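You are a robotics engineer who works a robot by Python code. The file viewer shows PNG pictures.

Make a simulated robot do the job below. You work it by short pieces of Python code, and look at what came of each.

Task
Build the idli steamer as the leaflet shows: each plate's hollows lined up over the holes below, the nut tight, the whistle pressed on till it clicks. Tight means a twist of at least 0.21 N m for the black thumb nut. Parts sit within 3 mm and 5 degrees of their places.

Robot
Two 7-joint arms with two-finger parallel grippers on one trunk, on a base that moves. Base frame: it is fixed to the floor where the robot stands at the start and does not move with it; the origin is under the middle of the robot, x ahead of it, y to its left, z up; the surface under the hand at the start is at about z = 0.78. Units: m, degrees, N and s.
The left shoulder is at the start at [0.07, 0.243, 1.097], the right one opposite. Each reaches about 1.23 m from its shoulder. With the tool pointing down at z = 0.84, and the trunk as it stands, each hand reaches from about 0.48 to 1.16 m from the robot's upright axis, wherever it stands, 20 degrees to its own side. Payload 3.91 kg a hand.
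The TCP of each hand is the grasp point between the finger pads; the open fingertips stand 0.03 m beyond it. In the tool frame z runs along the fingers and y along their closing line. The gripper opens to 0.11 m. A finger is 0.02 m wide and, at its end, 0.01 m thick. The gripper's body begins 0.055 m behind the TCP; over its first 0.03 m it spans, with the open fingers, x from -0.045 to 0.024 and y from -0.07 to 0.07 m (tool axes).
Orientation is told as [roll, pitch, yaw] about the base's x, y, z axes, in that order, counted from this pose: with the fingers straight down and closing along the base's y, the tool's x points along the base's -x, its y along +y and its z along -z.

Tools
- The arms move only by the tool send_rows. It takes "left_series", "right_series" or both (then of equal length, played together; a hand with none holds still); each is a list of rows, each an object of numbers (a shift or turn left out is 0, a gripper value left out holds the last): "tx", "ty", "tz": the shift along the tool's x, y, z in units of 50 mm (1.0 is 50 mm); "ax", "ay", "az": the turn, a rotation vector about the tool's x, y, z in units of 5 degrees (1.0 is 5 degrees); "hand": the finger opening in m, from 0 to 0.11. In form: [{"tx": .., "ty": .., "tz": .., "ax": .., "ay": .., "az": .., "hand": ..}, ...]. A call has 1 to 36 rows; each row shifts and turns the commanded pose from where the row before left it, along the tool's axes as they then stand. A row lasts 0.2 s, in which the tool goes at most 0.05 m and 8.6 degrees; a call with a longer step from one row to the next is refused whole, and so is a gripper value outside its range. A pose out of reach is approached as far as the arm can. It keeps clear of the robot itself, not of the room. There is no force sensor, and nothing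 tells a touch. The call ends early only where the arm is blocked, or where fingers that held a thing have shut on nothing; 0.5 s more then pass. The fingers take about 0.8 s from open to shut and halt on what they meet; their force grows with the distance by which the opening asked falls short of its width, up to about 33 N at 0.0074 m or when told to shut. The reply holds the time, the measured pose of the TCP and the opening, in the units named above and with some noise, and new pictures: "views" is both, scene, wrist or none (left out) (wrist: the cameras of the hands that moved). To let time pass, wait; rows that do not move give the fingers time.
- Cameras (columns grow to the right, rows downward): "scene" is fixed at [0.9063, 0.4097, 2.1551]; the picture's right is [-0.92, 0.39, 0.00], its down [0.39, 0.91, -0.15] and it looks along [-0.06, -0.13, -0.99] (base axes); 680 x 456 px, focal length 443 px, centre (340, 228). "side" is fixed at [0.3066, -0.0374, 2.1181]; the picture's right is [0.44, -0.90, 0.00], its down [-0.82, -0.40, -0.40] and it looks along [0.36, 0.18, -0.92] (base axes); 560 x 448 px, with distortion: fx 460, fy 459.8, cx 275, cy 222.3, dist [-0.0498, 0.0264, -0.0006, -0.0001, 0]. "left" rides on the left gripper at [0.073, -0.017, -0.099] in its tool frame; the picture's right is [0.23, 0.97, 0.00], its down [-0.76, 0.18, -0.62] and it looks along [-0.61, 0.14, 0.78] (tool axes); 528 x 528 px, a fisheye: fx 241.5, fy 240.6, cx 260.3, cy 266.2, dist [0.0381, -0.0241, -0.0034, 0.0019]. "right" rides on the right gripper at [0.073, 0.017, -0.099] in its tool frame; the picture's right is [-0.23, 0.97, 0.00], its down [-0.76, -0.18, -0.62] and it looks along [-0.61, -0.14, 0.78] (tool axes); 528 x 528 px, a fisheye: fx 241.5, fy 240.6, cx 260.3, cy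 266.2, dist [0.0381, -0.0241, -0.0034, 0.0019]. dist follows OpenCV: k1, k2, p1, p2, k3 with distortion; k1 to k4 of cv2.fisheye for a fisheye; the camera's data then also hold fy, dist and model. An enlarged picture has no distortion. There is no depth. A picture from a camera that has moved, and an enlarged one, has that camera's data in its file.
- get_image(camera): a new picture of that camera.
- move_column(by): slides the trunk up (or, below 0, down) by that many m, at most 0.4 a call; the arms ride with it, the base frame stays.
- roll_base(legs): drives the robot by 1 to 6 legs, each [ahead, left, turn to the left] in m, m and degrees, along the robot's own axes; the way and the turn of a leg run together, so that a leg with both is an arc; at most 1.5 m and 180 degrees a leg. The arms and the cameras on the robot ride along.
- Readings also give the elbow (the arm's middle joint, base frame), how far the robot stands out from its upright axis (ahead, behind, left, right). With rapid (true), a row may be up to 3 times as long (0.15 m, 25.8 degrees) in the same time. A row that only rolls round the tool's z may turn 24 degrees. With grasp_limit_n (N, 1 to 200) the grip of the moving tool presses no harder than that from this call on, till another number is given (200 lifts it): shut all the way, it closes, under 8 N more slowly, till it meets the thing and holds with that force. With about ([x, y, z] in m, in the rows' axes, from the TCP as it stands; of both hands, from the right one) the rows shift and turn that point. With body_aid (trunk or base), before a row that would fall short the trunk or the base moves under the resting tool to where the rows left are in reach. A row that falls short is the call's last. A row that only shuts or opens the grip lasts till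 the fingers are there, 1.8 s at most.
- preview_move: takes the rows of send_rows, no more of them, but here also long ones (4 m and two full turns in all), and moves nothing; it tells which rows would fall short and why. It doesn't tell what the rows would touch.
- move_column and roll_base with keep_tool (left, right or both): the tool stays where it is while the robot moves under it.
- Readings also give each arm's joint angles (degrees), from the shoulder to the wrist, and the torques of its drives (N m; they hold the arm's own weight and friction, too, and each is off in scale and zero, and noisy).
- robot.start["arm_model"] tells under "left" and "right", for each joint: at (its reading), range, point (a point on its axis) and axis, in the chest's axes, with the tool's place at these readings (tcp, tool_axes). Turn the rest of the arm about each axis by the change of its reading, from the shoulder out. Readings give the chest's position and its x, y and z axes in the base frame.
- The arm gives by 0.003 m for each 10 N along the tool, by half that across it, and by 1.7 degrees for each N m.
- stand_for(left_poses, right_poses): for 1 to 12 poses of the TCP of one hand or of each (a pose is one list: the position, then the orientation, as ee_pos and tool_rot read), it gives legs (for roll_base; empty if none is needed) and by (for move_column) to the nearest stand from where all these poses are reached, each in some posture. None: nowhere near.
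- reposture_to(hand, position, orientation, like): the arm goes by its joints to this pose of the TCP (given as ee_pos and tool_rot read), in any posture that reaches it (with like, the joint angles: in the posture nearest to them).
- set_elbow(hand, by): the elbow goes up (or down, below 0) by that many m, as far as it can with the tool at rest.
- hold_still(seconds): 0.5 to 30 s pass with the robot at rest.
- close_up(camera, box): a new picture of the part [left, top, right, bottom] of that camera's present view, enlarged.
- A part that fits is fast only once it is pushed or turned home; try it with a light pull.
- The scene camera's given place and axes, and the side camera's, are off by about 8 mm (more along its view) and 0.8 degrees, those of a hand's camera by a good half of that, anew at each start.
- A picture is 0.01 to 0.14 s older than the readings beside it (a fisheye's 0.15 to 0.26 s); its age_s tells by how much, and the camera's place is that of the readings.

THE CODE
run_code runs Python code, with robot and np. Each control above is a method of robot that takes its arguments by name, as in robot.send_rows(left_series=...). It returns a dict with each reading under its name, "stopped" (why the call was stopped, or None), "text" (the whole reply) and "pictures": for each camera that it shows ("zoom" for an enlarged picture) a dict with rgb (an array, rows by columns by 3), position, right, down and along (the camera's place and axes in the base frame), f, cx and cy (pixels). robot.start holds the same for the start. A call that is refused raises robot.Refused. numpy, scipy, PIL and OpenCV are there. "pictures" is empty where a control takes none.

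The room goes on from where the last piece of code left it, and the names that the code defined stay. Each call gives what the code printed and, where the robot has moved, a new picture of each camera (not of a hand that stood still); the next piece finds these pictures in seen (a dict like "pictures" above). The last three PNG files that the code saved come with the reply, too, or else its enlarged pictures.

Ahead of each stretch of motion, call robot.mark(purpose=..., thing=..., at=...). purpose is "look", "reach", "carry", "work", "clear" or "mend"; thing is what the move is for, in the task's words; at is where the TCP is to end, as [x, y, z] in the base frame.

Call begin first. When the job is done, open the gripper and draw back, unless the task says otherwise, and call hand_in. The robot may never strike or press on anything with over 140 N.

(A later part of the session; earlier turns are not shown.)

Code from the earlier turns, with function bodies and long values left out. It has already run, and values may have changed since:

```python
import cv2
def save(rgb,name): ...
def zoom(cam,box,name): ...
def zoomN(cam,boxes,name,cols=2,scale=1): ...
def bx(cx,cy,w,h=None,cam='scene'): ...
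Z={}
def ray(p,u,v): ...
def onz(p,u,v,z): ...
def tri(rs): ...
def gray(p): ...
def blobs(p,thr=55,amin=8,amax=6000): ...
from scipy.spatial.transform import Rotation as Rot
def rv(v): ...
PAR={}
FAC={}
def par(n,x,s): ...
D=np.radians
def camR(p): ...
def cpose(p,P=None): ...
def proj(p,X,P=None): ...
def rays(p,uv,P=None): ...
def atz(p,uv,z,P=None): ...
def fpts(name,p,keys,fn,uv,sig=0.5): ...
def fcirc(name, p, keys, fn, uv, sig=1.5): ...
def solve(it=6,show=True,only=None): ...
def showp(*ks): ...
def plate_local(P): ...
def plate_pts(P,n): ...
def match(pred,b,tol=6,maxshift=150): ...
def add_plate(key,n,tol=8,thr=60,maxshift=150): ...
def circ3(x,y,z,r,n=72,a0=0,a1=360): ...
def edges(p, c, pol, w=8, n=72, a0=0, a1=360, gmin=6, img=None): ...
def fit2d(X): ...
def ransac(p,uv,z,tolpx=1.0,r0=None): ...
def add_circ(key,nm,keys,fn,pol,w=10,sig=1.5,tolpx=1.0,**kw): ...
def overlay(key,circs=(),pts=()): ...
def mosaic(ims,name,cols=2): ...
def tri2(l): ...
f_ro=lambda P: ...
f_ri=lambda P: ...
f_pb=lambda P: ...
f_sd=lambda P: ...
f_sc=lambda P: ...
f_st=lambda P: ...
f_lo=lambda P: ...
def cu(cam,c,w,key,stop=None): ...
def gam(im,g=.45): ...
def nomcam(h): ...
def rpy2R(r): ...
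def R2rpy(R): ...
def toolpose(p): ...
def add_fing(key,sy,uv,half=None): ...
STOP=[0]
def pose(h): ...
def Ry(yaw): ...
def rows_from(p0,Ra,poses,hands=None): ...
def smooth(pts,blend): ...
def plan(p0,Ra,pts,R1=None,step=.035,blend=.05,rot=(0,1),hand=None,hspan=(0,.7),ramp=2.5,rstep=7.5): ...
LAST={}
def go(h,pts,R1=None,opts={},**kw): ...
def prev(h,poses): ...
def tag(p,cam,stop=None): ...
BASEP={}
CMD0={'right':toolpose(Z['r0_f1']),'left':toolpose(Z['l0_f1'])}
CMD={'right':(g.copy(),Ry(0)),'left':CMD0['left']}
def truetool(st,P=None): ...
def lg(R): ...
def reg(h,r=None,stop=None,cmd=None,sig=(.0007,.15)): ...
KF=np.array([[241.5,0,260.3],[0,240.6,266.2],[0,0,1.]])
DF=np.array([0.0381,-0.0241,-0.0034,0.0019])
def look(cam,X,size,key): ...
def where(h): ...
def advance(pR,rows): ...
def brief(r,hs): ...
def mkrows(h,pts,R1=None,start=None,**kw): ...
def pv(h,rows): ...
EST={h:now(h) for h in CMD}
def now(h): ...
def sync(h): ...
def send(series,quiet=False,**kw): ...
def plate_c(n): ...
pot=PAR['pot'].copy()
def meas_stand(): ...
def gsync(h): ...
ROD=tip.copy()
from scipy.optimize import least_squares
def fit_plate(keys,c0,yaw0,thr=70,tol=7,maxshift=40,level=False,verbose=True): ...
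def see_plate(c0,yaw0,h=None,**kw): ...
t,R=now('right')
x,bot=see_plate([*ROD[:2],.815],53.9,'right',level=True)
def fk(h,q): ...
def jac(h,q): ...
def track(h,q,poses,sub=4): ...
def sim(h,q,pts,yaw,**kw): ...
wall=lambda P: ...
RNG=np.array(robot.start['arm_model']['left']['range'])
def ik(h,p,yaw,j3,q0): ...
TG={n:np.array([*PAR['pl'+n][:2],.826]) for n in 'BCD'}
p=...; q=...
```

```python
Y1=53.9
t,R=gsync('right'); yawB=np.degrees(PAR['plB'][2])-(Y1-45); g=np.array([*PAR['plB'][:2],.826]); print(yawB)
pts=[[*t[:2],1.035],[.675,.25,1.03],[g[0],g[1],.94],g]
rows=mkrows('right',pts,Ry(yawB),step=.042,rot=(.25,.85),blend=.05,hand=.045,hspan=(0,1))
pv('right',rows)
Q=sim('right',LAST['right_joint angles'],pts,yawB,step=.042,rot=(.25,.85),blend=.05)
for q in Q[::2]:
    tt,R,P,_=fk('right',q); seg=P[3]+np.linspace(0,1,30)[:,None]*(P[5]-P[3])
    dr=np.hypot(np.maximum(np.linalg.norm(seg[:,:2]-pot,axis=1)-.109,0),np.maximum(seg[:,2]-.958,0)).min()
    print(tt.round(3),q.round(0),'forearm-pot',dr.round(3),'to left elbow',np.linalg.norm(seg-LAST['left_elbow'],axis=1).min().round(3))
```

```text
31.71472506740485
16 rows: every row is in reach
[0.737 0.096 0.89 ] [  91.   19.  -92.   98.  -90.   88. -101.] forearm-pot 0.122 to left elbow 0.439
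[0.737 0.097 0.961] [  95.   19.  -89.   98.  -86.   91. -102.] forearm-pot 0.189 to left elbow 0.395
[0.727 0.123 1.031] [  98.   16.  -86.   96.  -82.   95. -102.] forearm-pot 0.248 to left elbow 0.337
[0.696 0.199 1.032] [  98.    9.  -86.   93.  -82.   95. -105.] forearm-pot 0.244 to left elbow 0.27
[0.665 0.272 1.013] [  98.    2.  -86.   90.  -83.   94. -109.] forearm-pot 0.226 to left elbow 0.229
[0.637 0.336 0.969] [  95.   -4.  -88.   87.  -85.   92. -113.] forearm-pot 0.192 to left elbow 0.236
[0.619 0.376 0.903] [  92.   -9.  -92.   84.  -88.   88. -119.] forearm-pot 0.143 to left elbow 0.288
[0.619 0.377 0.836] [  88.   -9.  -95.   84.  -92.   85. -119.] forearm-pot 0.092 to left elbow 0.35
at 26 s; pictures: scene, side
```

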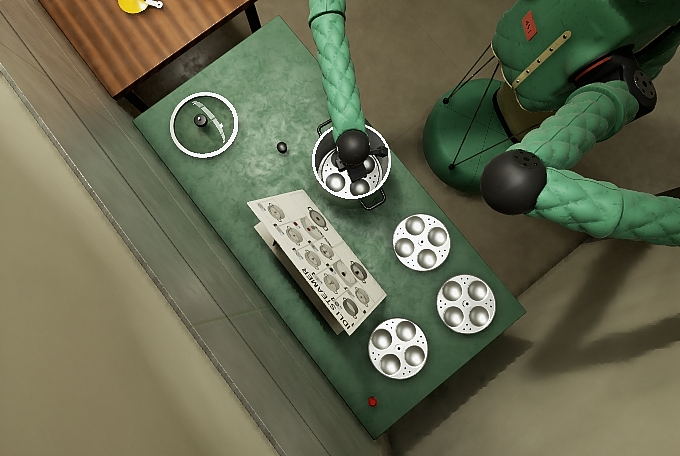

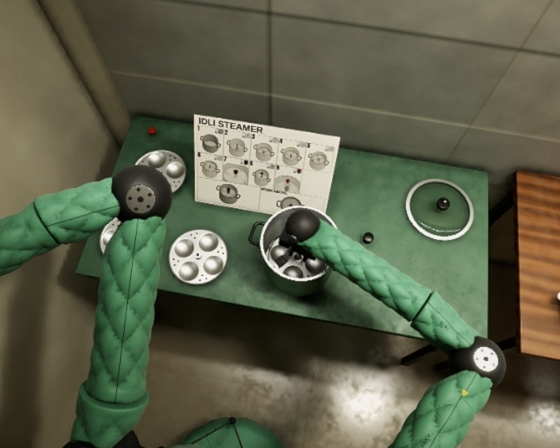

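```python
robot.mark(purpose='reach',thing='second plate',at=g.tolist())
send({'right':rows})
def check_grasp(h,n):
    k='%s%d_%s'%(h[0],STOP[0],n); look(h,plate_c(n),.15,k); print(add_plate(k,n,10,maxshift=40))
    solve(it=4,only=[k,'%s_%d_'%(h,STOP[0])]); t,R=where(h); hb=R.T@(plate_pts(PAR,n)[-1]-t); print('hub top in tool',hb); return hb
hb=check_grasp('right','B'); showp('cam_right','plz','off_right','sd7')
x,bot=see_plate([*ROD[:2],.8168],53.9,level=True)
```

```text
t 30.1 stopped None trunk [-0.542, 0.398] base [-0.0027, 0.0011, 0.1]
right aim [0.619  0.3767 0.826 ] [ 0.   -0.   31.71] read [0.6199, 0.3761, 0.8272] [0.1, 0.0, 31.5] open 0.0447
  q [87.5, -8.3, -95.2, 84.4, -92.4, 84.6, -118.5] tau [40.31, 5.03, 17.69, 2.01, -0.1, 0.97, 0.57] elbow [0.597, -0.128, 1.0691]
9
{'st_right_13_kin': 0.75, 'r13_B_plB': 0.18}
right true [0.6188 0.3761 0.8277] [ 0.11 -0.01 31.53] true-cmd mm [-0.83 -2.77  3.  ] deg [ 0.07  0.07 -0.15]
hub top in tool [-0.0005  0.0005  0.022 ]
cam_right [-0.0008  0.0003  0.001  -0.0044  0.0015  0.0021] +- [0.0004 0.0006 0.0013 0.0009 0.0008 0.0008]
plz [0.7909] +- [0.0013]
off_right [-0.0003 -0.0023  0.0016  0.0006  0.      0.0012] +- [0.0004 0.0004 0.0004 0.0008 0.0008 0.0008]
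sd7 [0.7387 0.0989 0.7889] +- [0.0006 0.0002 0.0014]
plate [('sc13_p', 10), ('si13_p', 6)] c [0.7385 0.099  0.8169] tilt [-0.  0.] yaw 53.9 rms 0.036
plate bottom - rod tip mm [  -0.22    0.07 -121.33]
at 30 s; pictures: scene, right, side, a.png
```

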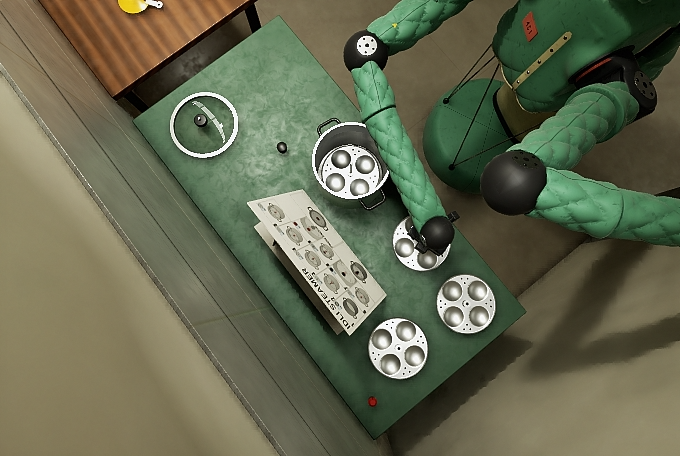

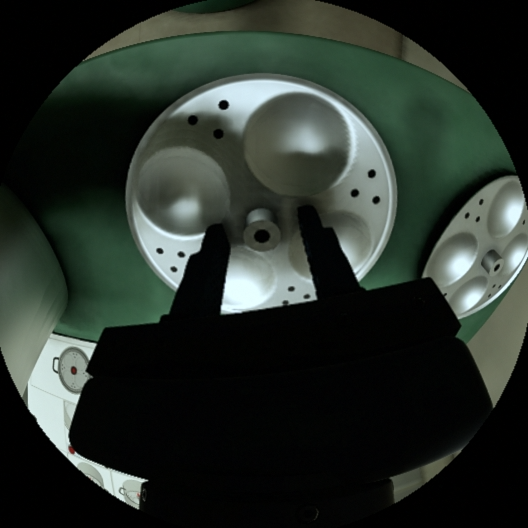

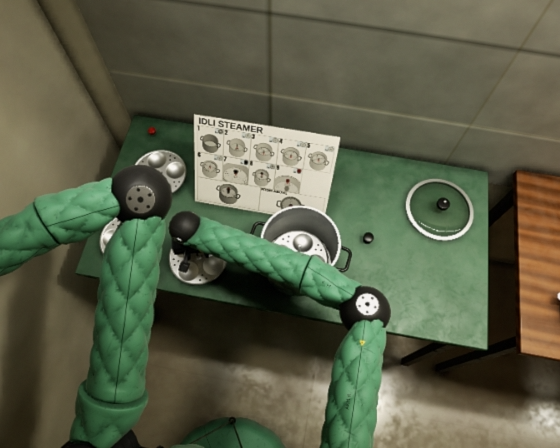

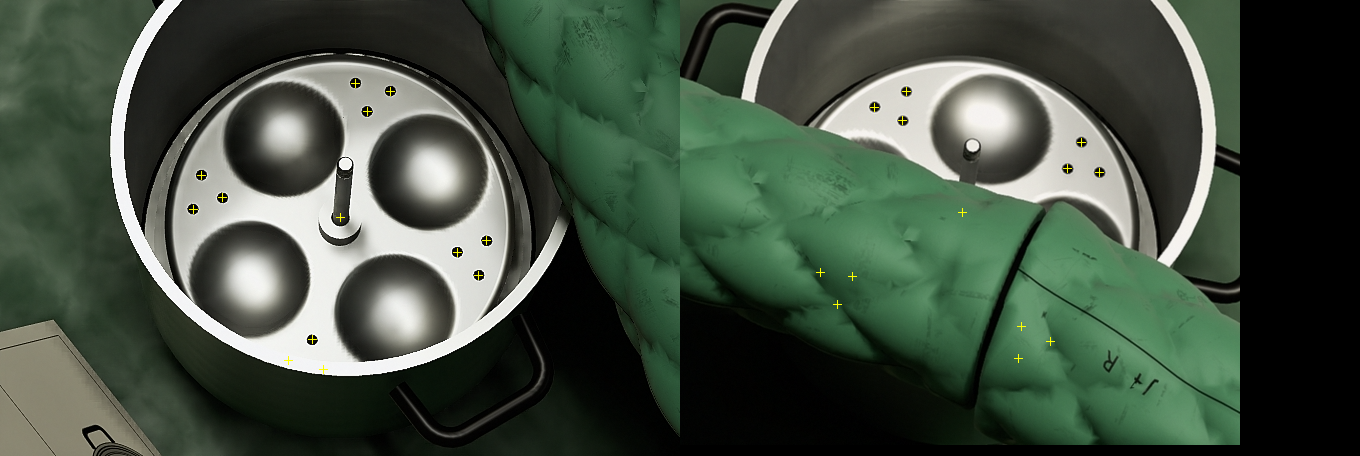

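```python
send({'right':[{'hand':0}]},quiet=True); print(LAST['right_opening'])
t,R=gsync('right')
tg=np.array([ROD[0]-.0007,ROD[1]-.0006,.982])
rows=mkrows('right',[[t[0],t[1],.88],[.635,.368,1.042],[*tg[:2],1.055],tg],Ry(-.1),step=.038,rot=(.08,.8),blend=[.04,.05,.04],ramp=3)
if pv('right',rows):
    robot.mark(purpose='carry',thing='second plate',at=[*tg[:2].tolist(),.881])
    send({'right':rows})
def see_plate(c0,yaw0,h=None,**kw):
    s=STOP[0]; ks=['sc%d_p'%s,'si%d_p'%s]; look('scene',c0,.2,ks[0]); look('side',c0,.2,ks[1])
    x,P=fit_plate(ks,c0,yaw0,**kw); ims=[overlay(k,[],P) for k in ks]
    bot=x[:3]+rv([x[3],x[4],0])@[0,0,-.013]; print('plate bottom - rod tip mm',((bot-ROD)*1e3).round(2))
    if h:
        try:
            k='%s%d_p'%(h[0],s); look(h,c0,.15,k); y,Q=fit_plate([k],c0,yaw0,tol=12)
            t,R=truetool(Z[k]['stop']); print('hub top in tool',R.T@(Q[-1]-t))
        except Exception as e: print('hand cam',e)
    mosaic(ims,'a.png'); return x,bot
x,bot=see_plate([*ROD[:2],tg[2]-.0368],8.9,'right')
```

```text
0.0209
17 rows: every row is in reach
t 35.0 stopped None trunk [-0.542, 0.398] base [-0.0027, 0.0011, 0.1]
right aim [0.738  0.0983 0.982 ] [-0.  -0.  -0.1] read [0.7387, 0.0969, 0.9849] [-0.1, 0.0, 0.0] open 0.0209
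  q [95.2, 19.2, -87.3, 97.1, -85.1, 93.5, -101.8] tau [44.07, 5.74, 19.12, -0.06, 0.02, 1.04, 0.58] elbow [0.589, -0.3865, 1.1469]
plate [('sc15_p', 10), ('si15_p', 8)] c [0.7382 0.0983 0.9463] tilt [-0.12 -0.07] yaw 8.75 rms 0.06
plate bottom - rod tip mm [-0.54 -0.63  6.05]
plate [('r15_p', 9)] c [0.7379 0.0994 0.9457] tilt [-0.13 -0.22] yaw 8.73 rms 0.033
hub top in tool [0.0001 0.0008 0.0216]
at 35 s; pictures: scene, right, side, a.png
```

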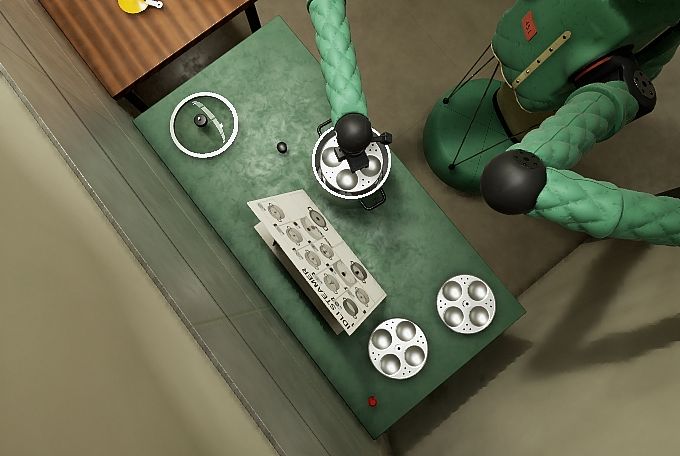

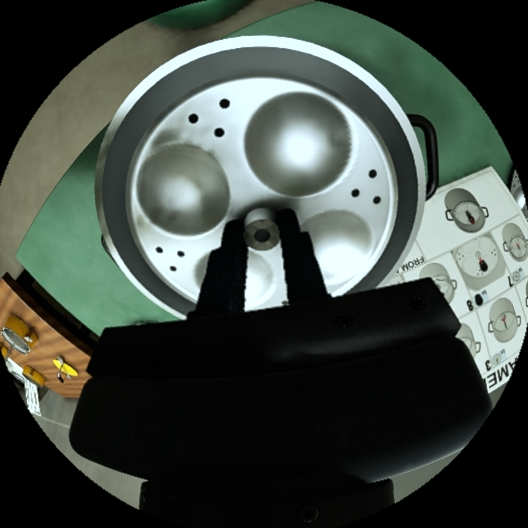

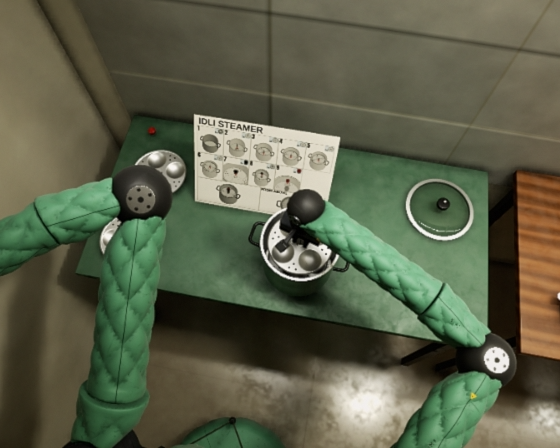

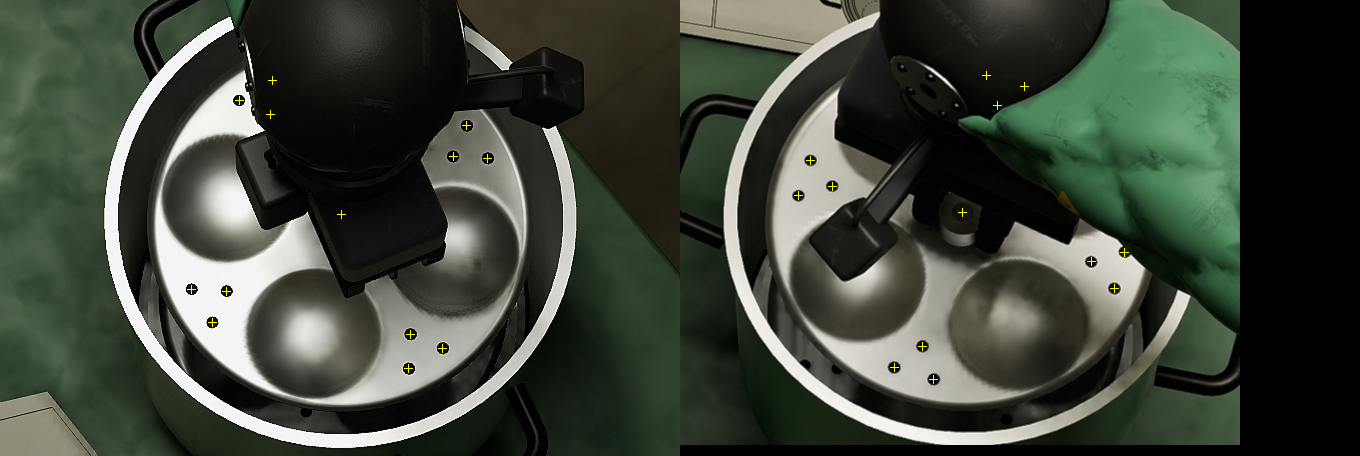

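```python
def thread(h,x,bot,yaw,zseat,bias=(0,0)):
    t,R=now(h); d=(ROD-bot)[:2]+bias; Rn=rv([0,0,D(yaw)-x[5]])@R
    send({h:mkrows(h,[t+[*d,-.004],t+[*d,-.013]],Rn,step=.006,blend=.002,ramp=1.5)})
    z0=x[2]; x,bot=see_plate(x[:3]+[0,0,-.013],yaw)
    if z0-x[2]<.011 or np.abs(x[3:5]).max()>D(1.5): print('NOT FREE'); return x,bot
    t,R=now(h); d=(ROD-bot)[:2]*.7
    send({h:mkrows(h,[t+[*d,zseat-x[2]]],R,step=.016,ramp=2)})
    return see_plate([*ROD[:2],zseat],yaw,h)
x,bot=thread('right',x,bot,8.9,.8449,(.0003,-.0002))
```

```text
t 36.2 stopped None trunk [-0.542, 0.398] base [-0.0027, 0.0011, 0.1]
right aim [0.7389 0.0987 0.969 ] [-0.   -0.    0.05] read [0.7392, 0.0981, 0.971] [-0.1, 0.1, 0.0] open 0.0209
  q [94.4, 19.1, -87.8, 97.1, -85.8, 92.9, -101.8] tau [44.03, 5.95, 18.64, -0.08, -0.13, 0.95, 0.61] elbow [0.5891, -0.3846, 1.1392]
plate [('sc16_p', 10), ('si16_p', 8)] c [0.739  0.0994 0.9338] tilt [-0.14 -0.08] yaw 8.78 rms 0.058
plate bottom - rod tip mm [ 0.28  0.49 -6.37]
t 37.9 stopped None trunk [-0.542, 0.398] base [-0.0027, 0.0011, 0.1]
right aim [0.7387 0.0984 0.8801] [-0.   -0.    0.05] read [0.7391, 0.0969, 0.883] [-0.1, 0.1, 0.0] open 0.0209
  q [89.5, 19.3, -91.2, 97.6, -91.1, 88.5, -101.7] tau [43.07, 6.32, 17.23, 1.83, -0.07, 0.83, 0.58] elbow [0.5967, -0.3857, 1.0906]
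plate [('sc17_p', 8), ('si17_p', 5)] c [0.7388 0.0985 0.8458] tilt [-0.27  0.47] yaw 8.99 rms 0.077
plate bottom - rod tip mm [ -0.08  -0.51 -94.44]
plate [('r17_p', 8)] c [0.7385 0.0989 0.8442] tilt [-0.22  0.36] yaw 8.89 rms 0.022
hub top in tool [0.0001 0.0008 0.0216]
at 38 s; pictures: scene, right, side, a.png
```

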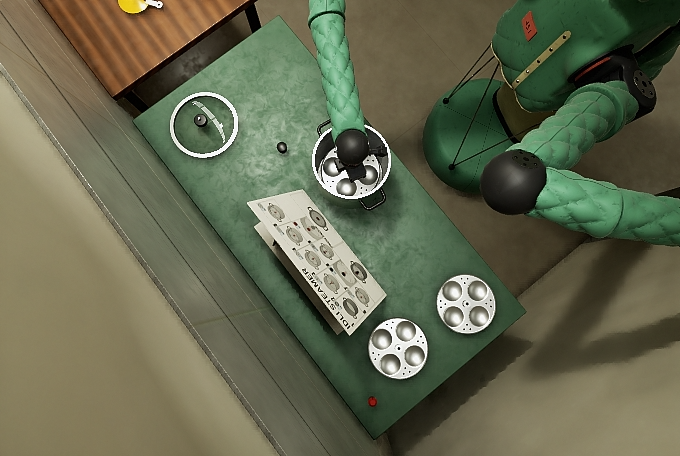

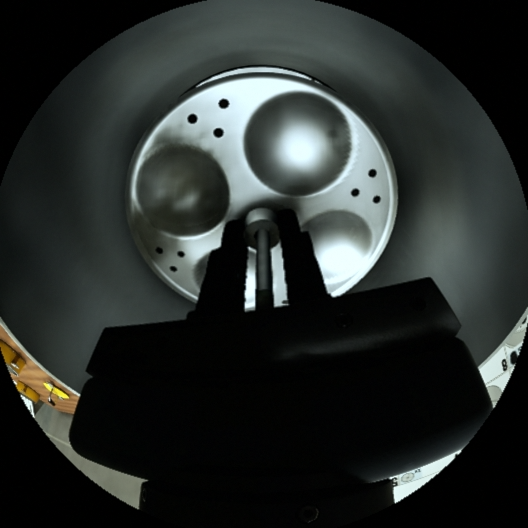

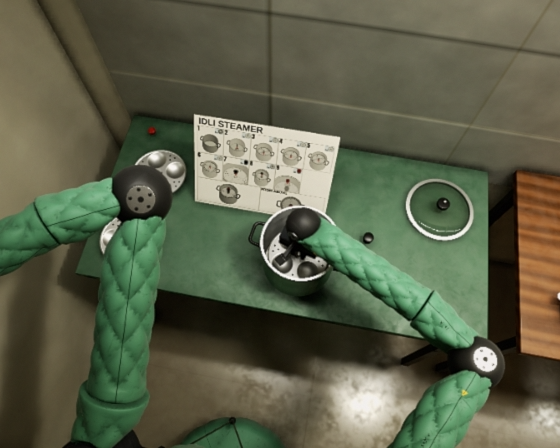

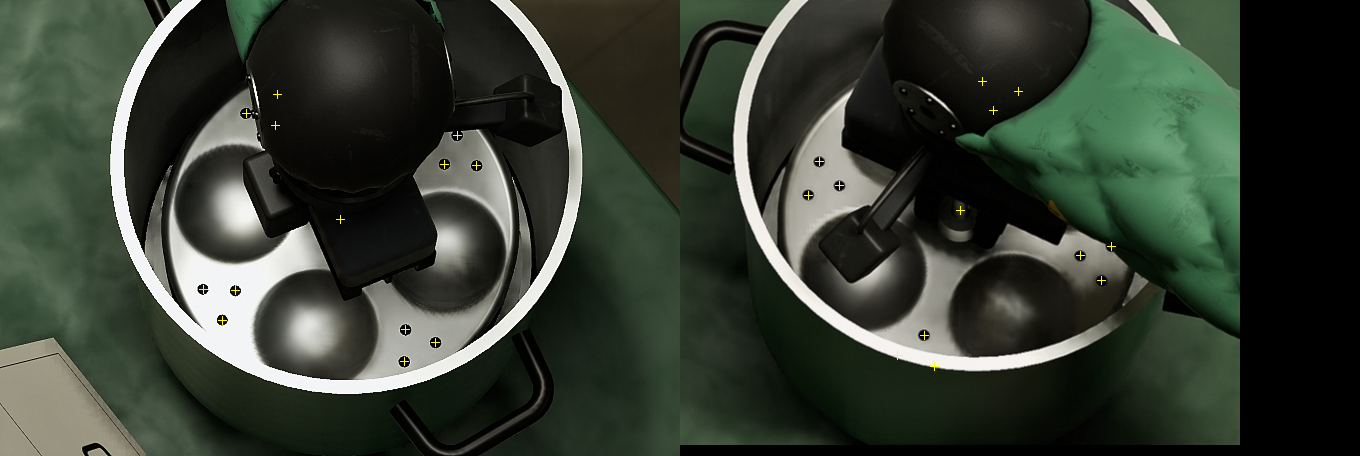

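```python
t,R=gsync('right'); park=np.array([.80,-.17,1.03])
robot.mark(purpose='clear',thing='second plate',at=park.tolist())
send({'right':[{'hand':.034}]+mkrows('right',[[*t[:2],1.035],park],Ry(0),step=.042,blend=.05,hand=.055,hspan=(.3,1))})
x,bot=see_plate([*ROD[:2],.845],9,level=True)
DZ=[0.39]
_fk=fk
def fk(h,q):
    t,R,P,A=_fk(h,q); s=np.array([0,0,DZ[0]]); return t+s,R,P+s,A
def track(h,q,poses,sub=4):
    q=np.array(q,float); out=[]
    for p,Q in poses:
        for k in range(sub+2):
            t,R,P,J=jac(h,q); e=np.r_[p-t,Rot.from_matrix(Q@R.T).as_rotvec()]/max(sub-k,1)
            Jp=J.T@np.linalg.inv(J@J.T+1e-5*np.eye(6)); z=(np.maximum(RNG[:,0]+MARG-q,0)-np.maximum(q-RNG[:,1]+MARG,0))*GAIN*(k<sub)
            q+=np.degrees(Jp@e)+(np.eye(7)-Jp@J)@z
        out.append(q.copy())
    return np.array(out)
DZ[0]=0
for MARG,GAIN in [(15,.3),(20,.3),(25,.15),(25,.3),(30,.05)]:
    q=robot.start['right_joint angles']; o=[]
    for pts,yaw in [([[1.0,-.004,1.035],[1.0375,-.002,.99],[1.0375,-.002,.915]],0),([[1.0375,-.006,.97],[.995,-.03,1.128],[.87,.005,1.128],[*pot,1.128],[*pot,1.103]],0),([[*pot,.923]],0),([[*pot,1.045],[.775,-.07,1.03],[.836,-.264,.93],[.836,-.264,.827]],-13),([[.836,-.264,.9],[.8,-.15,1.05],[*pot,1.06],[*pot,.98]],0),([[*pot,.874]],0)]:
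        q=sim('right',q,pts,yaw)[-1]; o.append(q[2].round(1))
    print(MARG,GAIN,np.array(o),'real -86.7 -83.1 -90.2 -91.6 -88.1 -92.5')
MARG,GAIN=25,.2
DZ[0]=.39
def show(Q,k=2):
    for q in list(Q[::k])+[Q[-1]]:
        t,R,P,_=fk('left',q); print(t.round(3),R2rpy(R).round(0),q.round(0),'elbow',P[3].round(3),'wall e/t/w',wall(np.array([P[3],t,P[5]])).round(3))
Q=sim('left',LAST['left_joint angles'],[[.45,.62,1.25],[*TG['C'][:2],.95],TG['C']],45,step=.045,blend=.1); show(Q,3); print()
Q2=sim('left',Q[-1],[TG['C']+[0,0,.06],[.65,.35,1.04],[*pot,1.05],[*pot,.98]],30); show(Q2,3)
q=[40,20,0,100,0,90,0]
for j3 in [20,0,-20,-40,-60]:
    q,e=ik('left',TG['C']+[0,0,.08],45,j3,q); E=fk('left',q)[2][3]; print(q.round(0),round(e,4),E.round(3),'wall',wall(E).round(3))
```

```text
t 42.0 stopped None trunk [-0.542, 0.398] base [-0.0027, 0.0011, 0.1]
right aim [ 0.8  -0.17  1.03] [-0. -0.  0.] read [0.8019, -0.1703, 1.0311] [-0.2, 0.0, 0.0] open 0.0548
  q [97.3, 41.0, -85.7, 98.3, -83.7, 97.9, -122.1] tau [39.89, 4.39, 18.04, 0.12, -0.11, 0.95, 0.67] elbow [0.4936, -0.5695, 1.1546]
plate [('sc18_p', 12), ('si18_p', 10)] c [0.7386 0.0985 0.845 ] tilt [-0.  0.] yaw 9.03 rms 0.079
plate bottom - rod tip mm [ -0.12  -0.38 -95.26]
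15 0.3 [-86.3 -84.7 -91.7 -93.8 -89.5 -93.8] real -86.7 -83.1 -90.2 -91.6 -88.1 -92.5
20 0.3 [ -92.6  -92.4  -99.4 -103.8  -97.3 -101.6] real -86.7 -83.1 -90.2 -91.6 -88.1 -92.5
25 0.15 [ -94.2  -96.5 -103.5 -109.1 -101.4 -105.7] real -86.7 -83.1 -90.2 -91.6 -88.1 -92.5
25 0.3 [ -99.7 -100.7 -107.8 -114.6 -105.7 -110. ] real -86.7 -83.1 -90.2 -91.6 -88.1 -92.5
30 0.05 [ -88.1  -91.1  -99.6 -106.1 -100.8 -105.1] real -86.7 -83.1 -90.2 -91.6 -88.1 -92.5
[0.14  0.644 1.55 ] [-0.  0.  1.] [117.   8.  62. 134.  55.  87.  33.] elbow [0.546 0.35  1.74 ] wall e/t/w [0.522 0.128 0.128]
[0.227 0.637 1.466] [0. 0. 7.] [108.   2.  73. 137.  66.  88.  46.] elbow [0.592 0.295 1.653] wall e/t/w [0.588 0.158 0.158]
[0.323 0.63  1.373] [ 0.  0. 14.] [ 98.  -6.  84. 136.  80.  89.  64.] elbow [0.616 0.224 1.56 ] wall e/t/w [0.663 0.192 0.192]
[0.417 0.622 1.277] [ 0.  0. 20.] [ 91. -12.  93. 130.  91.  87.  83.] elbow [0.616 0.164 1.49 ] wall e/t/w [0.721 0.225 0.225]
[0.485 0.614 1.163] [ 0.  0. 27.] [ 87. -15. 103. 123. 100.  81.  98.] elbow [0.61  0.137 1.441] wall e/t/w [0.744 0.251 0.251]
[0.535 0.605 1.039] [ 0.  0. 34.] [ 84. -14. 113. 113. 106.  70. 111.] elbow [0.608 0.144 1.409] wall e/t/w [0.738 0.274 0.274]
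[0.568 0.6   0.91 ] [ 0.  0. 41.] [ 81. -10. 124. 102. 109.  58. 121.] elbow [0.607 0.181 1.371] wall e/t/w [0.702 0.288 0.288]
[0.572 0.599 0.826] [-0. -0. 45.] [ 76.  -7. 128.  94. 111.  53. 126.] elbow [0.597 0.206 1.325] wall e/t/w [0.675 0.29  0.29 ]
[0.572 0.599 0.826] [-0. -0. 45.] [ 76.  -7. 128.  94. 111.  53. 126.] elbow [0.597 0.206 1.325] wall e/t/w [0.675 0.29  0.29 ]

[0.572 0.599 0.837] [-0. -0. 45.] [ 76.  -7. 127.  95. 111.  54. 126.] elbow [0.599 0.202 1.331] wall e/t/w [0.678 0.29  0.29 ]
[0.585 0.557 0.912] [-0. -0. 43.] [ 84. -13. 127. 103. 108.  55. 124.] elbow [0.608 0.154 1.398] wall e/t/w [0.727 0.333 0.333]
[0.611 0.474 0.963] [-0. -0. 40.] [ 92. -20. 131. 109. 104.  52. 127.] elbow [0.599 0.086 1.469] wall e/t/w [0.79 0.42 0.42]
[0.637 0.391 1.014] [-0. -0. 38.] [100. -27. 136. 113.  99.  48. 132.] elbow [0.573 0.025 1.54 ] wall e/t/w [0.842 0.507 0.507]
[0.667 0.3   1.042] [-0. -0. 36.] [107. -33. 142. 112.  93.  45. 141.] elbow [ 0.537 -0.03   1.584] wall e/t/w [0.885 0.603 0.603]
[0.701 0.205 1.046] [-0. -0. 34.] [110. -39. 147. 108.  88.  43. 153.] elbow [ 0.502 -0.078  1.597] wall e/t/w [0.922 0.704 0.704]
[0.733 0.112 1.039] [-0. -0. 31.] [110. -44. 149. 102.  83.  44. 164.] elbow [ 0.469 -0.12   1.586] wall e/t/w [0.953 0.802 0.802]
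[0.738 0.098 0.98 ] [-0. -0. 30.] [103. -44. 148.  97.  84.  41. 164.] elbow [ 0.482 -0.115  1.544] wall e/t/w [0.952 0.817 0.817]
[0.738 0.098 0.98 ] [-0. -0. 30.] [103. -44. 148.  97.  84.  41. 164.] elbow [ 0.482 -0.115  1.544] wall e/t/w [0.952 0.817 0.817]
[ -1.  23.  20. 101.  23. 254.  31.] 0.0 [0.101 0.465 0.989] wall 0.29
[ -6.  47.   0. 101.  47. 269.  53.] 0.0 [0.073 0.642 1.116] wall 0.112
[ -1.  64. -20. 101.  60. 284.  64.] 0.0 [0.108 0.725 1.237] wall 0.041
[ 11.  72. -40. 101.  66. 293.  69.] 0.0 [0.143 0.752 1.306] wall 0.025
[ 27.  76. -60. 101.  69. 299.  71.] 0.0 [0.169 0.76  1.347] wall 0.024
at 42 s; pictures: scene, right, side, a.png
```

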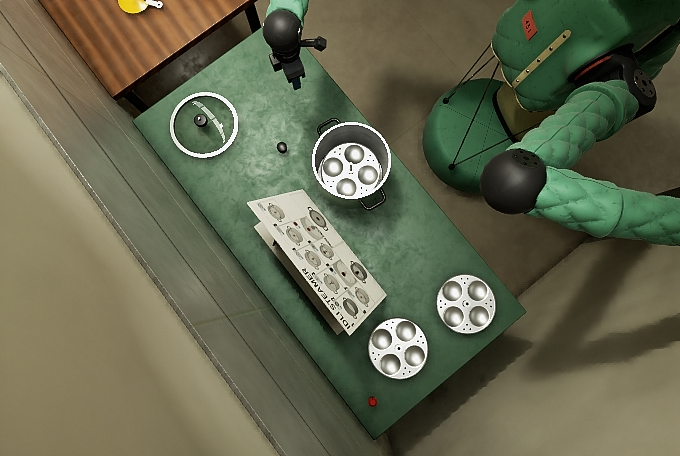

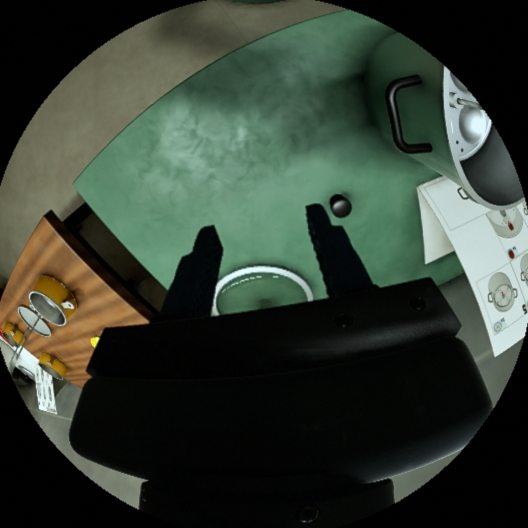

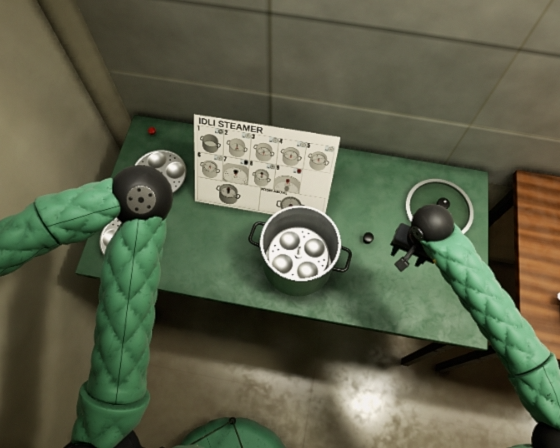

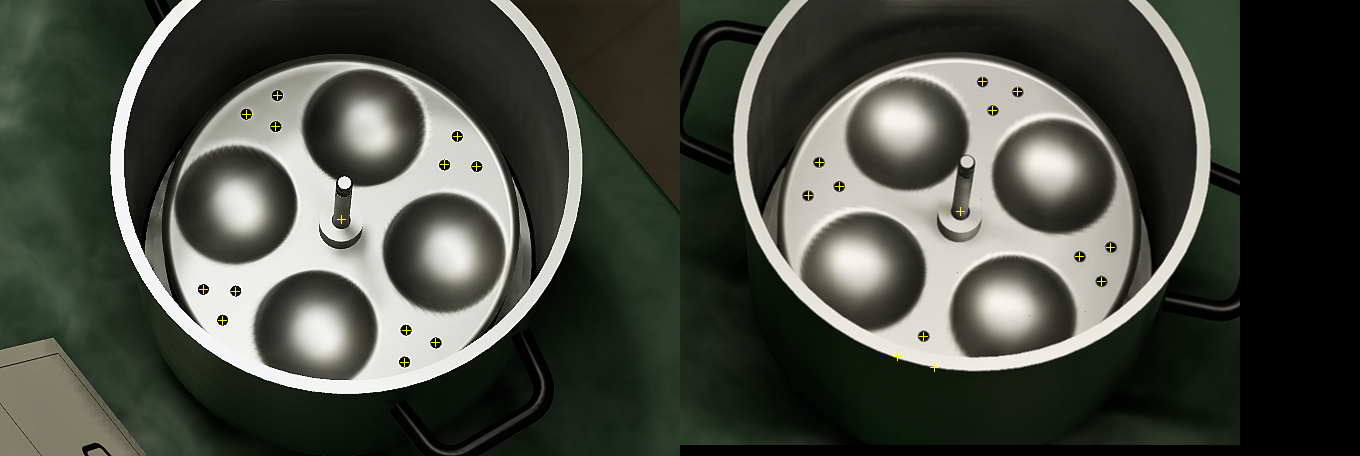

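```python
MARG,GAIN=15,.25
BP=[0,0,0]
def fk(h,q):
    t,R,P,A=_fk(h,q); B=rv([0,0,D(BP[2])]); s=np.array([BP[0],BP[1],DZ[0]]); return B@t+s,B@R,P@B.T+s,A@B.T
DZ[0]=0
u,v=np.meshgrid(np.linspace(0,1,25),np.linspace(0,1,15)); a0=np.array([.78,.484,.78]); LF=(a0+u.ravel()[:,None]*np.array([.1115,-.403,0])+v.ravel()[:,None]*np.array([.1453,.041,.263]))
PT=np.r_[circ3(*pot,.958,.109,36),circ3(*pot,.958,.05,12)]
def clear(q,lid=False):
    t,R,P,_=fk('left',q); s=np.linspace(0,1,25)[:,None]; seg=np.r_[P[3]+s*(P[5]-P[3]),P[1]+s*(P[3]-P[1])]; rad=np.r_[np.linspace(.052,.038,25),np.linspace(.07,.06,25)]; rad[0]=.065; rad[24]=.05
    f=lambda O:(np.linalg.norm(seg[:,None]-O[None],axis=2).min(1)-rad).min()
    return f(LF),f(np.r_[PT,[[*pot,1.015]]] if lid else PT),(wall(seg)-rad).min()
NUT=np.array([.9015,-.066,.806]); LID=PAR['lid0'].copy(); WH=PAR['wh0'].copy()
seq=[('C',[[.571,.599,.95],TG['C']]),('pot',[[.571,.599,.9],[.65,.35,1.045],[*pot,1.055],[*pot,.91]]),('D',[[*pot,1.035],[.75,.45,1.02],[.812,.639,.95],TG['D']]),
('pot',[[.812,.639,.9],[.73,.53,1.045],[*pot,1.055],[*pot,.94]]),('nut',[[*pot,1.03],[*NUT[:2],1.01],[*NUT[:2],.815]]),('pot',[[*NUT[:2],1.02],[*pot,1.04],[*pot,.96]]),
('lid',[[*pot,1.03],[.9,-.08,1.02],[*LID[:2],.92],[*LID[:2],.84]]),('pot',[[*LID[:2],.9],[.95,-.12,1.05],[*pot,1.05],[*pot,1.01]]),('wh',[[*pot,1.08],[.78,.55,1.05],[.9,.72,.95],[*WH[:2],.9],[*WH[:2],.815]]),('pot',[[*WH[:2],.88],[.78,.6,1.06],[*pot,1.1],[*pot,1.04]])]
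def evalbase(b,verbose=False):
    BP[:]=b; q=LAST['left_joint angles']; out=[]
    for i,(n,pts) in enumerate(seq):
        Q=sim('left',q,pts,-20,step=.045); q=Q[-1]; c=np.array([clear(x,i>7) for x in Q]).min(0); m=np.minimum(Q-RNG[:,0],RNG[:,1]-Q).min(0)
        out.append(np.r_[c,m[:6].min()])
        if verbose: print(n,q.round(0),'elbow',fk('left',q)[2][3].round(2),'leaf/pot/wall',c.round(3),'margin',m.round(0))
    return np.array(out).min(0)
print(evalbase([0,0,-50],True))
for b in [[0,0,-45],[0,0,-55],[0,.05,-55],[-.03,.08,-55],[0,.1,-60],[-.04,.1,-60]]: print(b,evalbase(b).round(3))
```

```text
C [124.  53.  87. 117.  82.  60.  42.] elbow [0.74 0.2  1.26] leaf/pot/wall [0.246 0.19  0.239] margin [ 46.  33.  60.  11.  82.  29. 130.]
pot [100. -10.  96. 131.  86.  80.  90.] elbow [ 0.53 -0.35  1.18] leaf/pot/wall [0.234 0.101 0.239] margin [46. 12. 51. 12. 78. 29. 80.]
D [112.  53.  96.  89.  76.  67.  72.] elbow [0.76 0.18 1.2 ] leaf/pot/wall [0.075 0.114 0.267] margin [54. 12. 51. 13. 80. 30. 80.]
pot [ 99. -11.  92. 131.  83.  84.  91.] elbow [ 0.53 -0.35  1.18] leaf/pot/wall [0.081 0.129 0.267] margin [53. 12. 52. 13. 81. 27. 80.]
nut [ 90. -13.  99. 106.  93.  81. 117.] elbow [ 0.51 -0.37  1.08] leaf/pot/wall [0.15  0.082 0.613] margin [66.  8. 48. 13. 71. 24. 54.]
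pot [101. -11.  91. 131.  81.  84.  91.] elbow [ 0.53 -0.35  1.19] leaf/pot/wall [0.155 0.088 0.613] margin [65.  8. 48. 13. 72. 25. 54.]
lid [ 89.  -1.  96.  62.  88.  84. 148.] elbow [ 0.61 -0.3   1.08] leaf/pot/wall [0.241 0.162 0.613] margin [66.  8. 51. 14. 76. 24. 24.]
pot [103. -11.  85. 130.  76.  88.  92.] elbow [ 0.52 -0.35  1.21] leaf/pot/wall [0.254 0.197 0.613] margin [66.  8. 51. 14. 76. 22. 24.]
wh [110.  70. 100.  52.  67.  73.  92.] elbow [0.73 0.32 1.14] leaf/pot/wall [0.041 0.135 0.197] margin [53. 11. 47. 15. 89. 25. 80.]
pot [102. -11.  81. 129.  74.  92.  92.] elbow [ 0.52 -0.35  1.21] leaf/pot/wall [0.043 0.137 0.197] margin [51. 12. 49. 15. 90. 22. 80.]
[0.0411 0.0819 0.1966 7.6557]
[0, 0, -45] [0.042 0.082 0.197 1.972]
[0, 0, -55] [ 0.043  0.082  0.197 10.968]
[0, 0.05, -55] [0.034 0.082 0.197 9.864]
[-0.03, 0.08, -55] [ 0.043  0.082  0.197 10.043]
[0, 0.1, -60] [0.031 0.082 0.197 8.563]
[-0.04, 0.1, -60] [ 0.048  0.082  0.197 10.697]
at 42 s; pictures: none, as the robot has not moved
```

```python
def projany(p,X):
    q=(X-p['position'])@camR(p); ok=q[:,2]>.02; q=q[ok]
    if p.get('model')=='fisheye': return cv2.fisheye.distortPoints((q[:,:2]/q[:,2:])[None],KF,DF)[0] if len(q) else np.zeros((0,2))
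    return q[:,:2]/q[:,2:]*p['f']+[p['cx'],p['cy']]
ims=[]
for c in ['scene','side','right','left']:
    p=robot.get_image(camera=c)['pictures'][c]; im=np.ascontiguousarray(gam(p['rgb'],.6))
    for z,col in [(0,(255,255,0)),(.78,(0,255,255))]:
        X=np.r_[circ3(0,0,z,.92,30,-10,-76),circ3(0,0,z,.82,16,-76,-111)]
        for u,v in projany(p,X): cv2.circle(im,(int(u),int(v)),2,col,-1)
    ims.append(im)
mosaic(ims,'a.png')
```

```text
at 42 s; pictures: a.png
```

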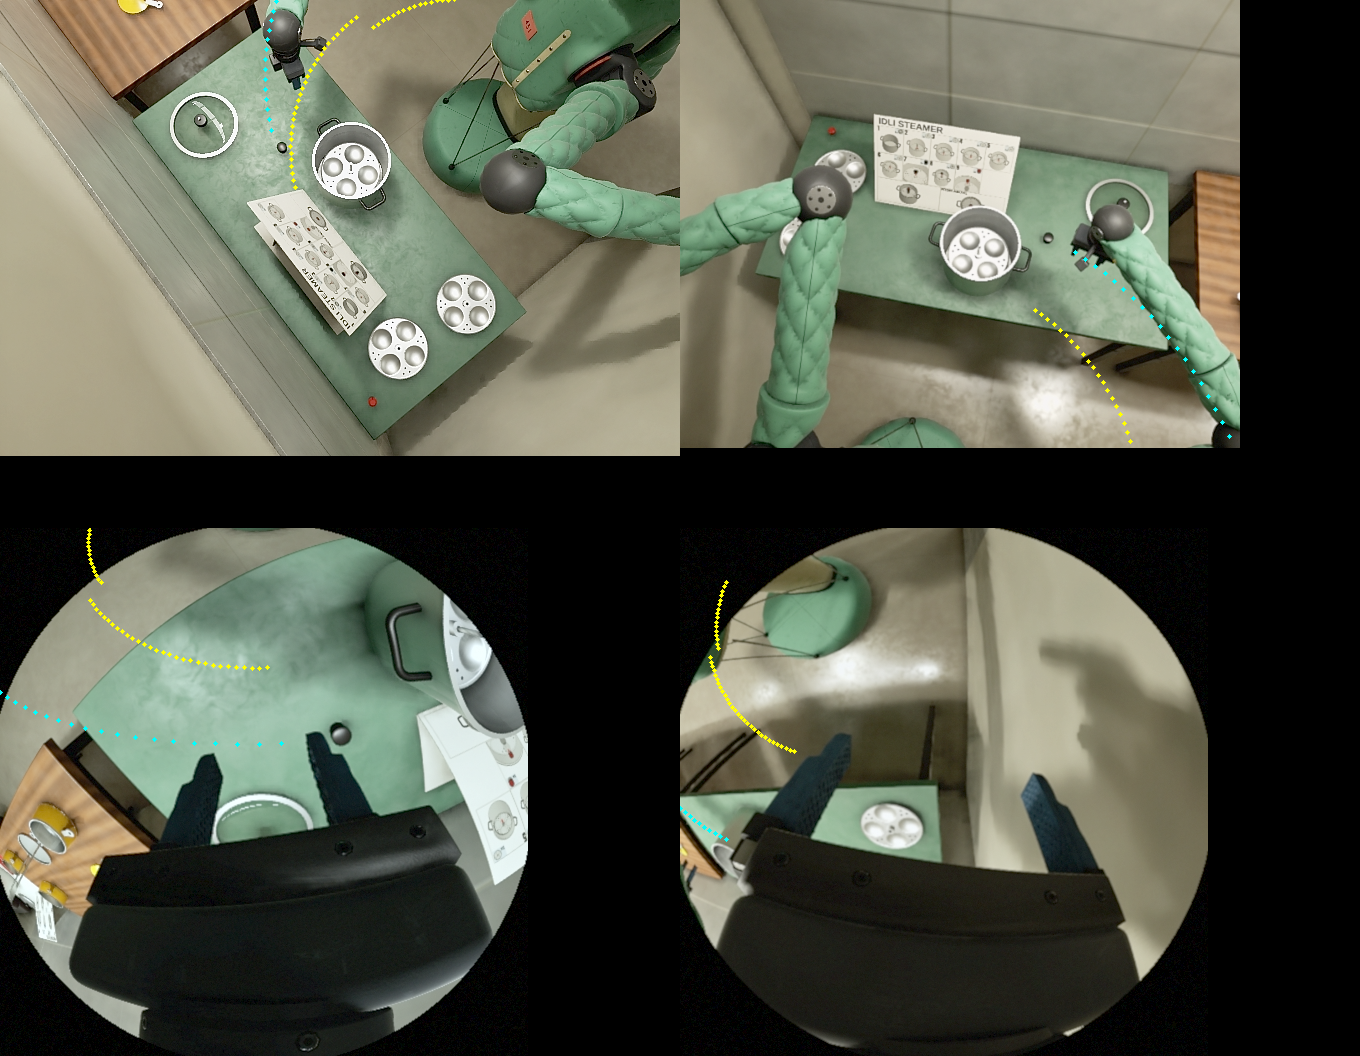

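```python
look('right',[*NUT[:2],.793],.05,'r18_nut')
robot.mark(purpose='reach',thing='third plate',at=TG['C'].tolist())
r=robot.roll_base(legs=[[0,0,-55]]); STOP[0]+=1; LAST.clear(); LAST.update(r); print(r['text'])
# new dead-reckoning epoch for the left hand
OFFN={'left':'off_left2','right':'off_right'}
par('off_left2',np.zeros(6),[.003]*3+[D(.2)]*3)
P0={'right':CMD0['right'][0],'left':np.array(r['left_ee_pos'])}
CMD['left']=(np.array(r['left_ee_pos']),rpy2R(r['left_tool_rot'])); EST['left']=CMD['left']
def reg(h,r=None,stop=None,cmd=None,sig=(.0007,.15)):
    r=r or LAST; stop=STOP[0] if stop is None else stop; st='st_%s_%s'%(h,stop)
    if st not in BASEP: tag(robot.get_image(camera=h)['pictures'][h],h,stop)
    pr=np.array(r[h+'_ee_pos']); Rr=rpy2R(r[h+'_tool_rot']); pc,Rc=cmd or CMD[h]; pc=pc.copy(); on=OFFN[h]; p0=P0[h].copy()
    def f(P):
        t,R=truetool(st,P); o=P[on]; dR=rv(o[3:])
        return np.r_[(t-pr)/.0012,lg(R@Rr.T)/D(.1),(t-(p0+o[:3]+dR@(pc-p0)))/sig[0],lg(R@(dR@Rc).T)/D(sig[1])]
    FAC[st+'_kin']=([st,on],f); return st
def gsync(h):
    o=PAR[OFFN[h]]; dR=rv(o[3:]); p0=P0[h]; EST[h]=(p0+o[:3]+dR@(CMD[h][0]-p0),dR@CMD[h][1]); return EST[h]
```

```text
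t: 44.7
left_ee_pos: [0.6, 0.2637, 1.1722]
left_tool_rot: [0.0, 0.2, -54.9]
left_opening: 0.1098
left_joint angles: [118.6, 8.6, 60.5, 133.0, 53.3, 87.4, 31.9]
left_joint torques: [31.41, -6.58, -11.68, -7.55, -0.17, 0.2, -0.03]
left_elbow: [0.5924, -0.2265, 1.3669]
right_ee_pos: [0.3202, -0.755, 1.0326]
right_tool_rot: [0.1, 0.0, -54.9]
right_opening: 0.0548
right_joint angles: [97.3, 41.1, -85.7, 98.4, -83.7, 97.8, -122.1]
right_joint torques: [40.63, 2.53, 17.78, -0.08, -0.08, 1.08, 0.55]
right_elbow: [-0.1795, -0.7381, 1.1545]
trunk travel left (down, up): [-0.542, 0.398]
robot x, y, heading: [-0.0001, -0.0016, -54.8]
stands out: [0.861, 0.27, 0.714, 0.655]
chest position: [0.0063, -0.0091, 1.0979]
chest axes: [[0.5746, -0.8184, -0.0089], [0.8184, 0.5746, 0.0004], [0.0047, -0.0075, 1.0]]
at 45 s; pictures: scene, right, left, side, 173_zoom.png
```

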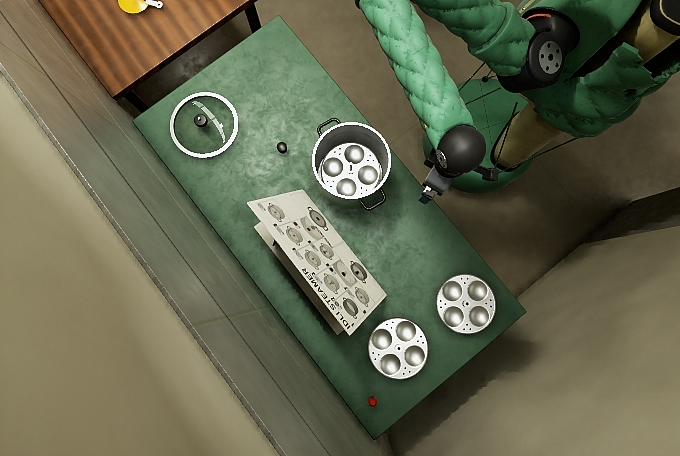

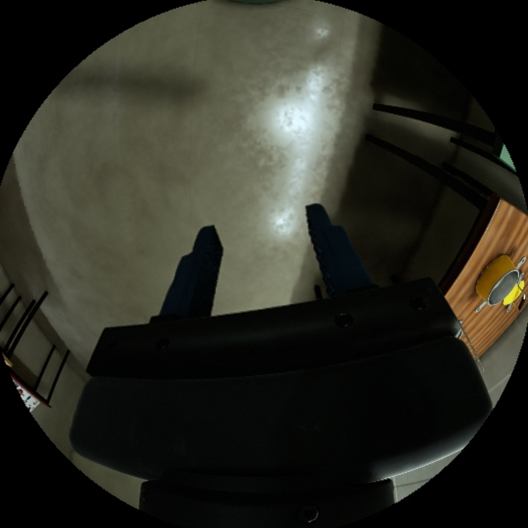

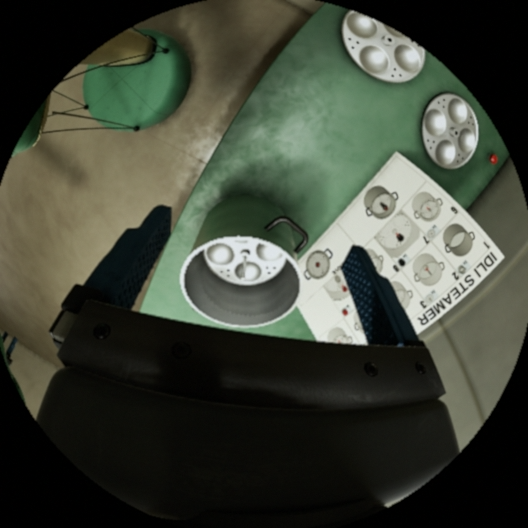

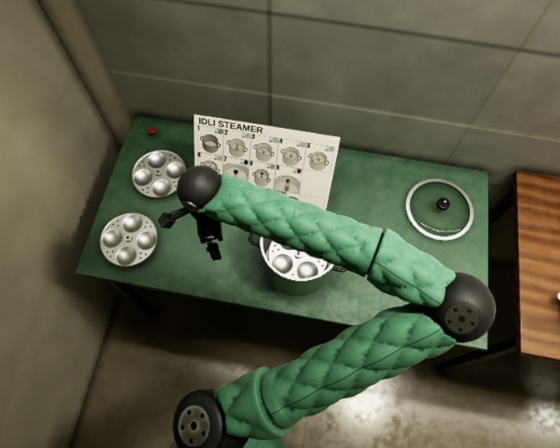

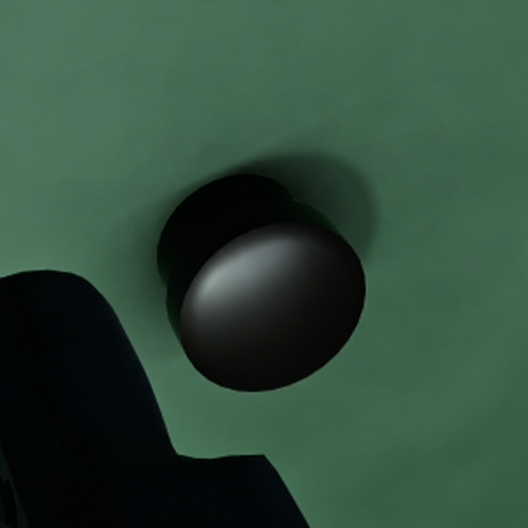

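```python
for n in 'CD':
    look('left',plate_c(n),.14,'l19_'+n); print(add_plate('l19_'+n,n,8,maxshift=40))
    look('side',plate_c(n),.2,'si19_'+n); print(add_plate('si19_'+n,n,4,maxshift=10))
solve(it=3,show=False)
look('left',[*pot,.958],.2,'l19_pot'); add_circ('l19_pot','ro',['pot','potrim'],f_ro,-1,5)
solve(it=4,only=['19','fing']); showp('cam_left','off_left2','plz','plC','plD','sd7','fing'); where('left')
t,R=gsync('left'); Y3=54.0; yawC=-30+np.degrees(PAR['plC'][2])-Y3; g=np.array([*PAR['plC'][:2],PAR['plz'][0]+.0362])
rows=mkrows('left',[[.58,.52,1.05],[*g[:2],.93],g],Ry(yawC),step=.042,rot=(0,.8),blend=.07,hand=.045,hspan=(.1,1))
if pv('left',rows):
    robot.mark(purpose='reach',thing='third plate',at=g.tolist())
    send({'left':rows})
    hb=check_grasp('left','C'); showp('cam_left','plz','off_left2','sd7')
```

```text
12
13
11
12
l19_pot ro 54 [0.7362 0.0991] 0.1081 z 0.9583
{'r0_f1_fing': 0.53, 'r0_f2_fing': 0.31, 'l0_f1_fing': 0.35, 'l0_f2_fing': 0.62, 'st_left_19_kin': 0.85, 'l19_C_plC': 0.14, 'si19_C_plC': 0.15, 'l19_D_plD': 0.21, 'si19_D_plD': 0.2, 'l19_pot_ro': 0.13}
cam_left [ 0.0001 -0.0073  0.0034  0.0028 -0.002  -0.0059] +- [0.0007 0.0008 0.0013 0.001  0.001  0.001 ]
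off_left2 [-0.0005  0.0021 -0.0012 -0.001   0.0003  0.0018] +- [0.0009 0.0009 0.0009 0.0022 0.0022 0.0022]
plz [0.792] +- [0.0012]
plC [0.571  0.599  1.1888] +- [0.0007 0.0003 0.0008]
plD [0.8112 0.6388 1.4938] +- [0.0008 0.0003 0.0009]
sd7 [0.7381 0.099  0.7899] +- [0.0006 0.0002 0.0013]
fing [0.0096 0.0554 0.0298] +- [0.0001 0.0004 0.0007]
left true [0.5995 0.2659 1.1709] [ -0.08   0.14 -54.74] true-cmd mm [-0.52  2.23 -1.31] deg [-0.09  0.03  0.16]
15 rows: every row is in reach
t 48.8 stopped None trunk [-0.542, 0.398] base [-0.0001, -0.0015, -54.8]
left aim [0.571  0.599  0.8282] [ -0.    -0.   -15.88] read [0.5741, 0.5979, 0.8276] [-0.2, 0.1, -16.0] open 0.0453
  q [127.1, 58.3, 80.7, 115.3, 81.6, 61.9, 45.8] tau [5.05, -28.66, -14.97, -1.97, -0.03, 0.16, 0.15] elbow [0.7443, 0.1972, 1.253]
10
{'st_left_20_kin': 1.05, 'l20_C_plC': 0.34}
left true [0.5754 0.5974 0.8274] [ -0.21   0.1  -16.22] true-cmd mm [ 3.13  0.13 -2.38] deg [-0.23  0.18 -0.24]
hub top in tool [0.0052 0.0001 0.0201]
cam_left [-0.0009 -0.0067  0.0034  0.0037 -0.0026 -0.0055] +- [0.0005 0.0007 0.0012 0.0009 0.0009 0.0009]
plz [0.7925] +- [0.0012]
off_left2 [ 0.0008  0.0021 -0.0011 -0.0036 -0.0008 -0.0025] +- [0.0008 0.0008 0.0007 0.0014 0.0016 0.0017]
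sd7 [0.7378 0.099  0.7904] +- [0.0006 0.0002 0.0013]
at 49 s; pictures: scene, left, side, 180_zoom.png, 181_zoom.png, 185_zoom.png
```

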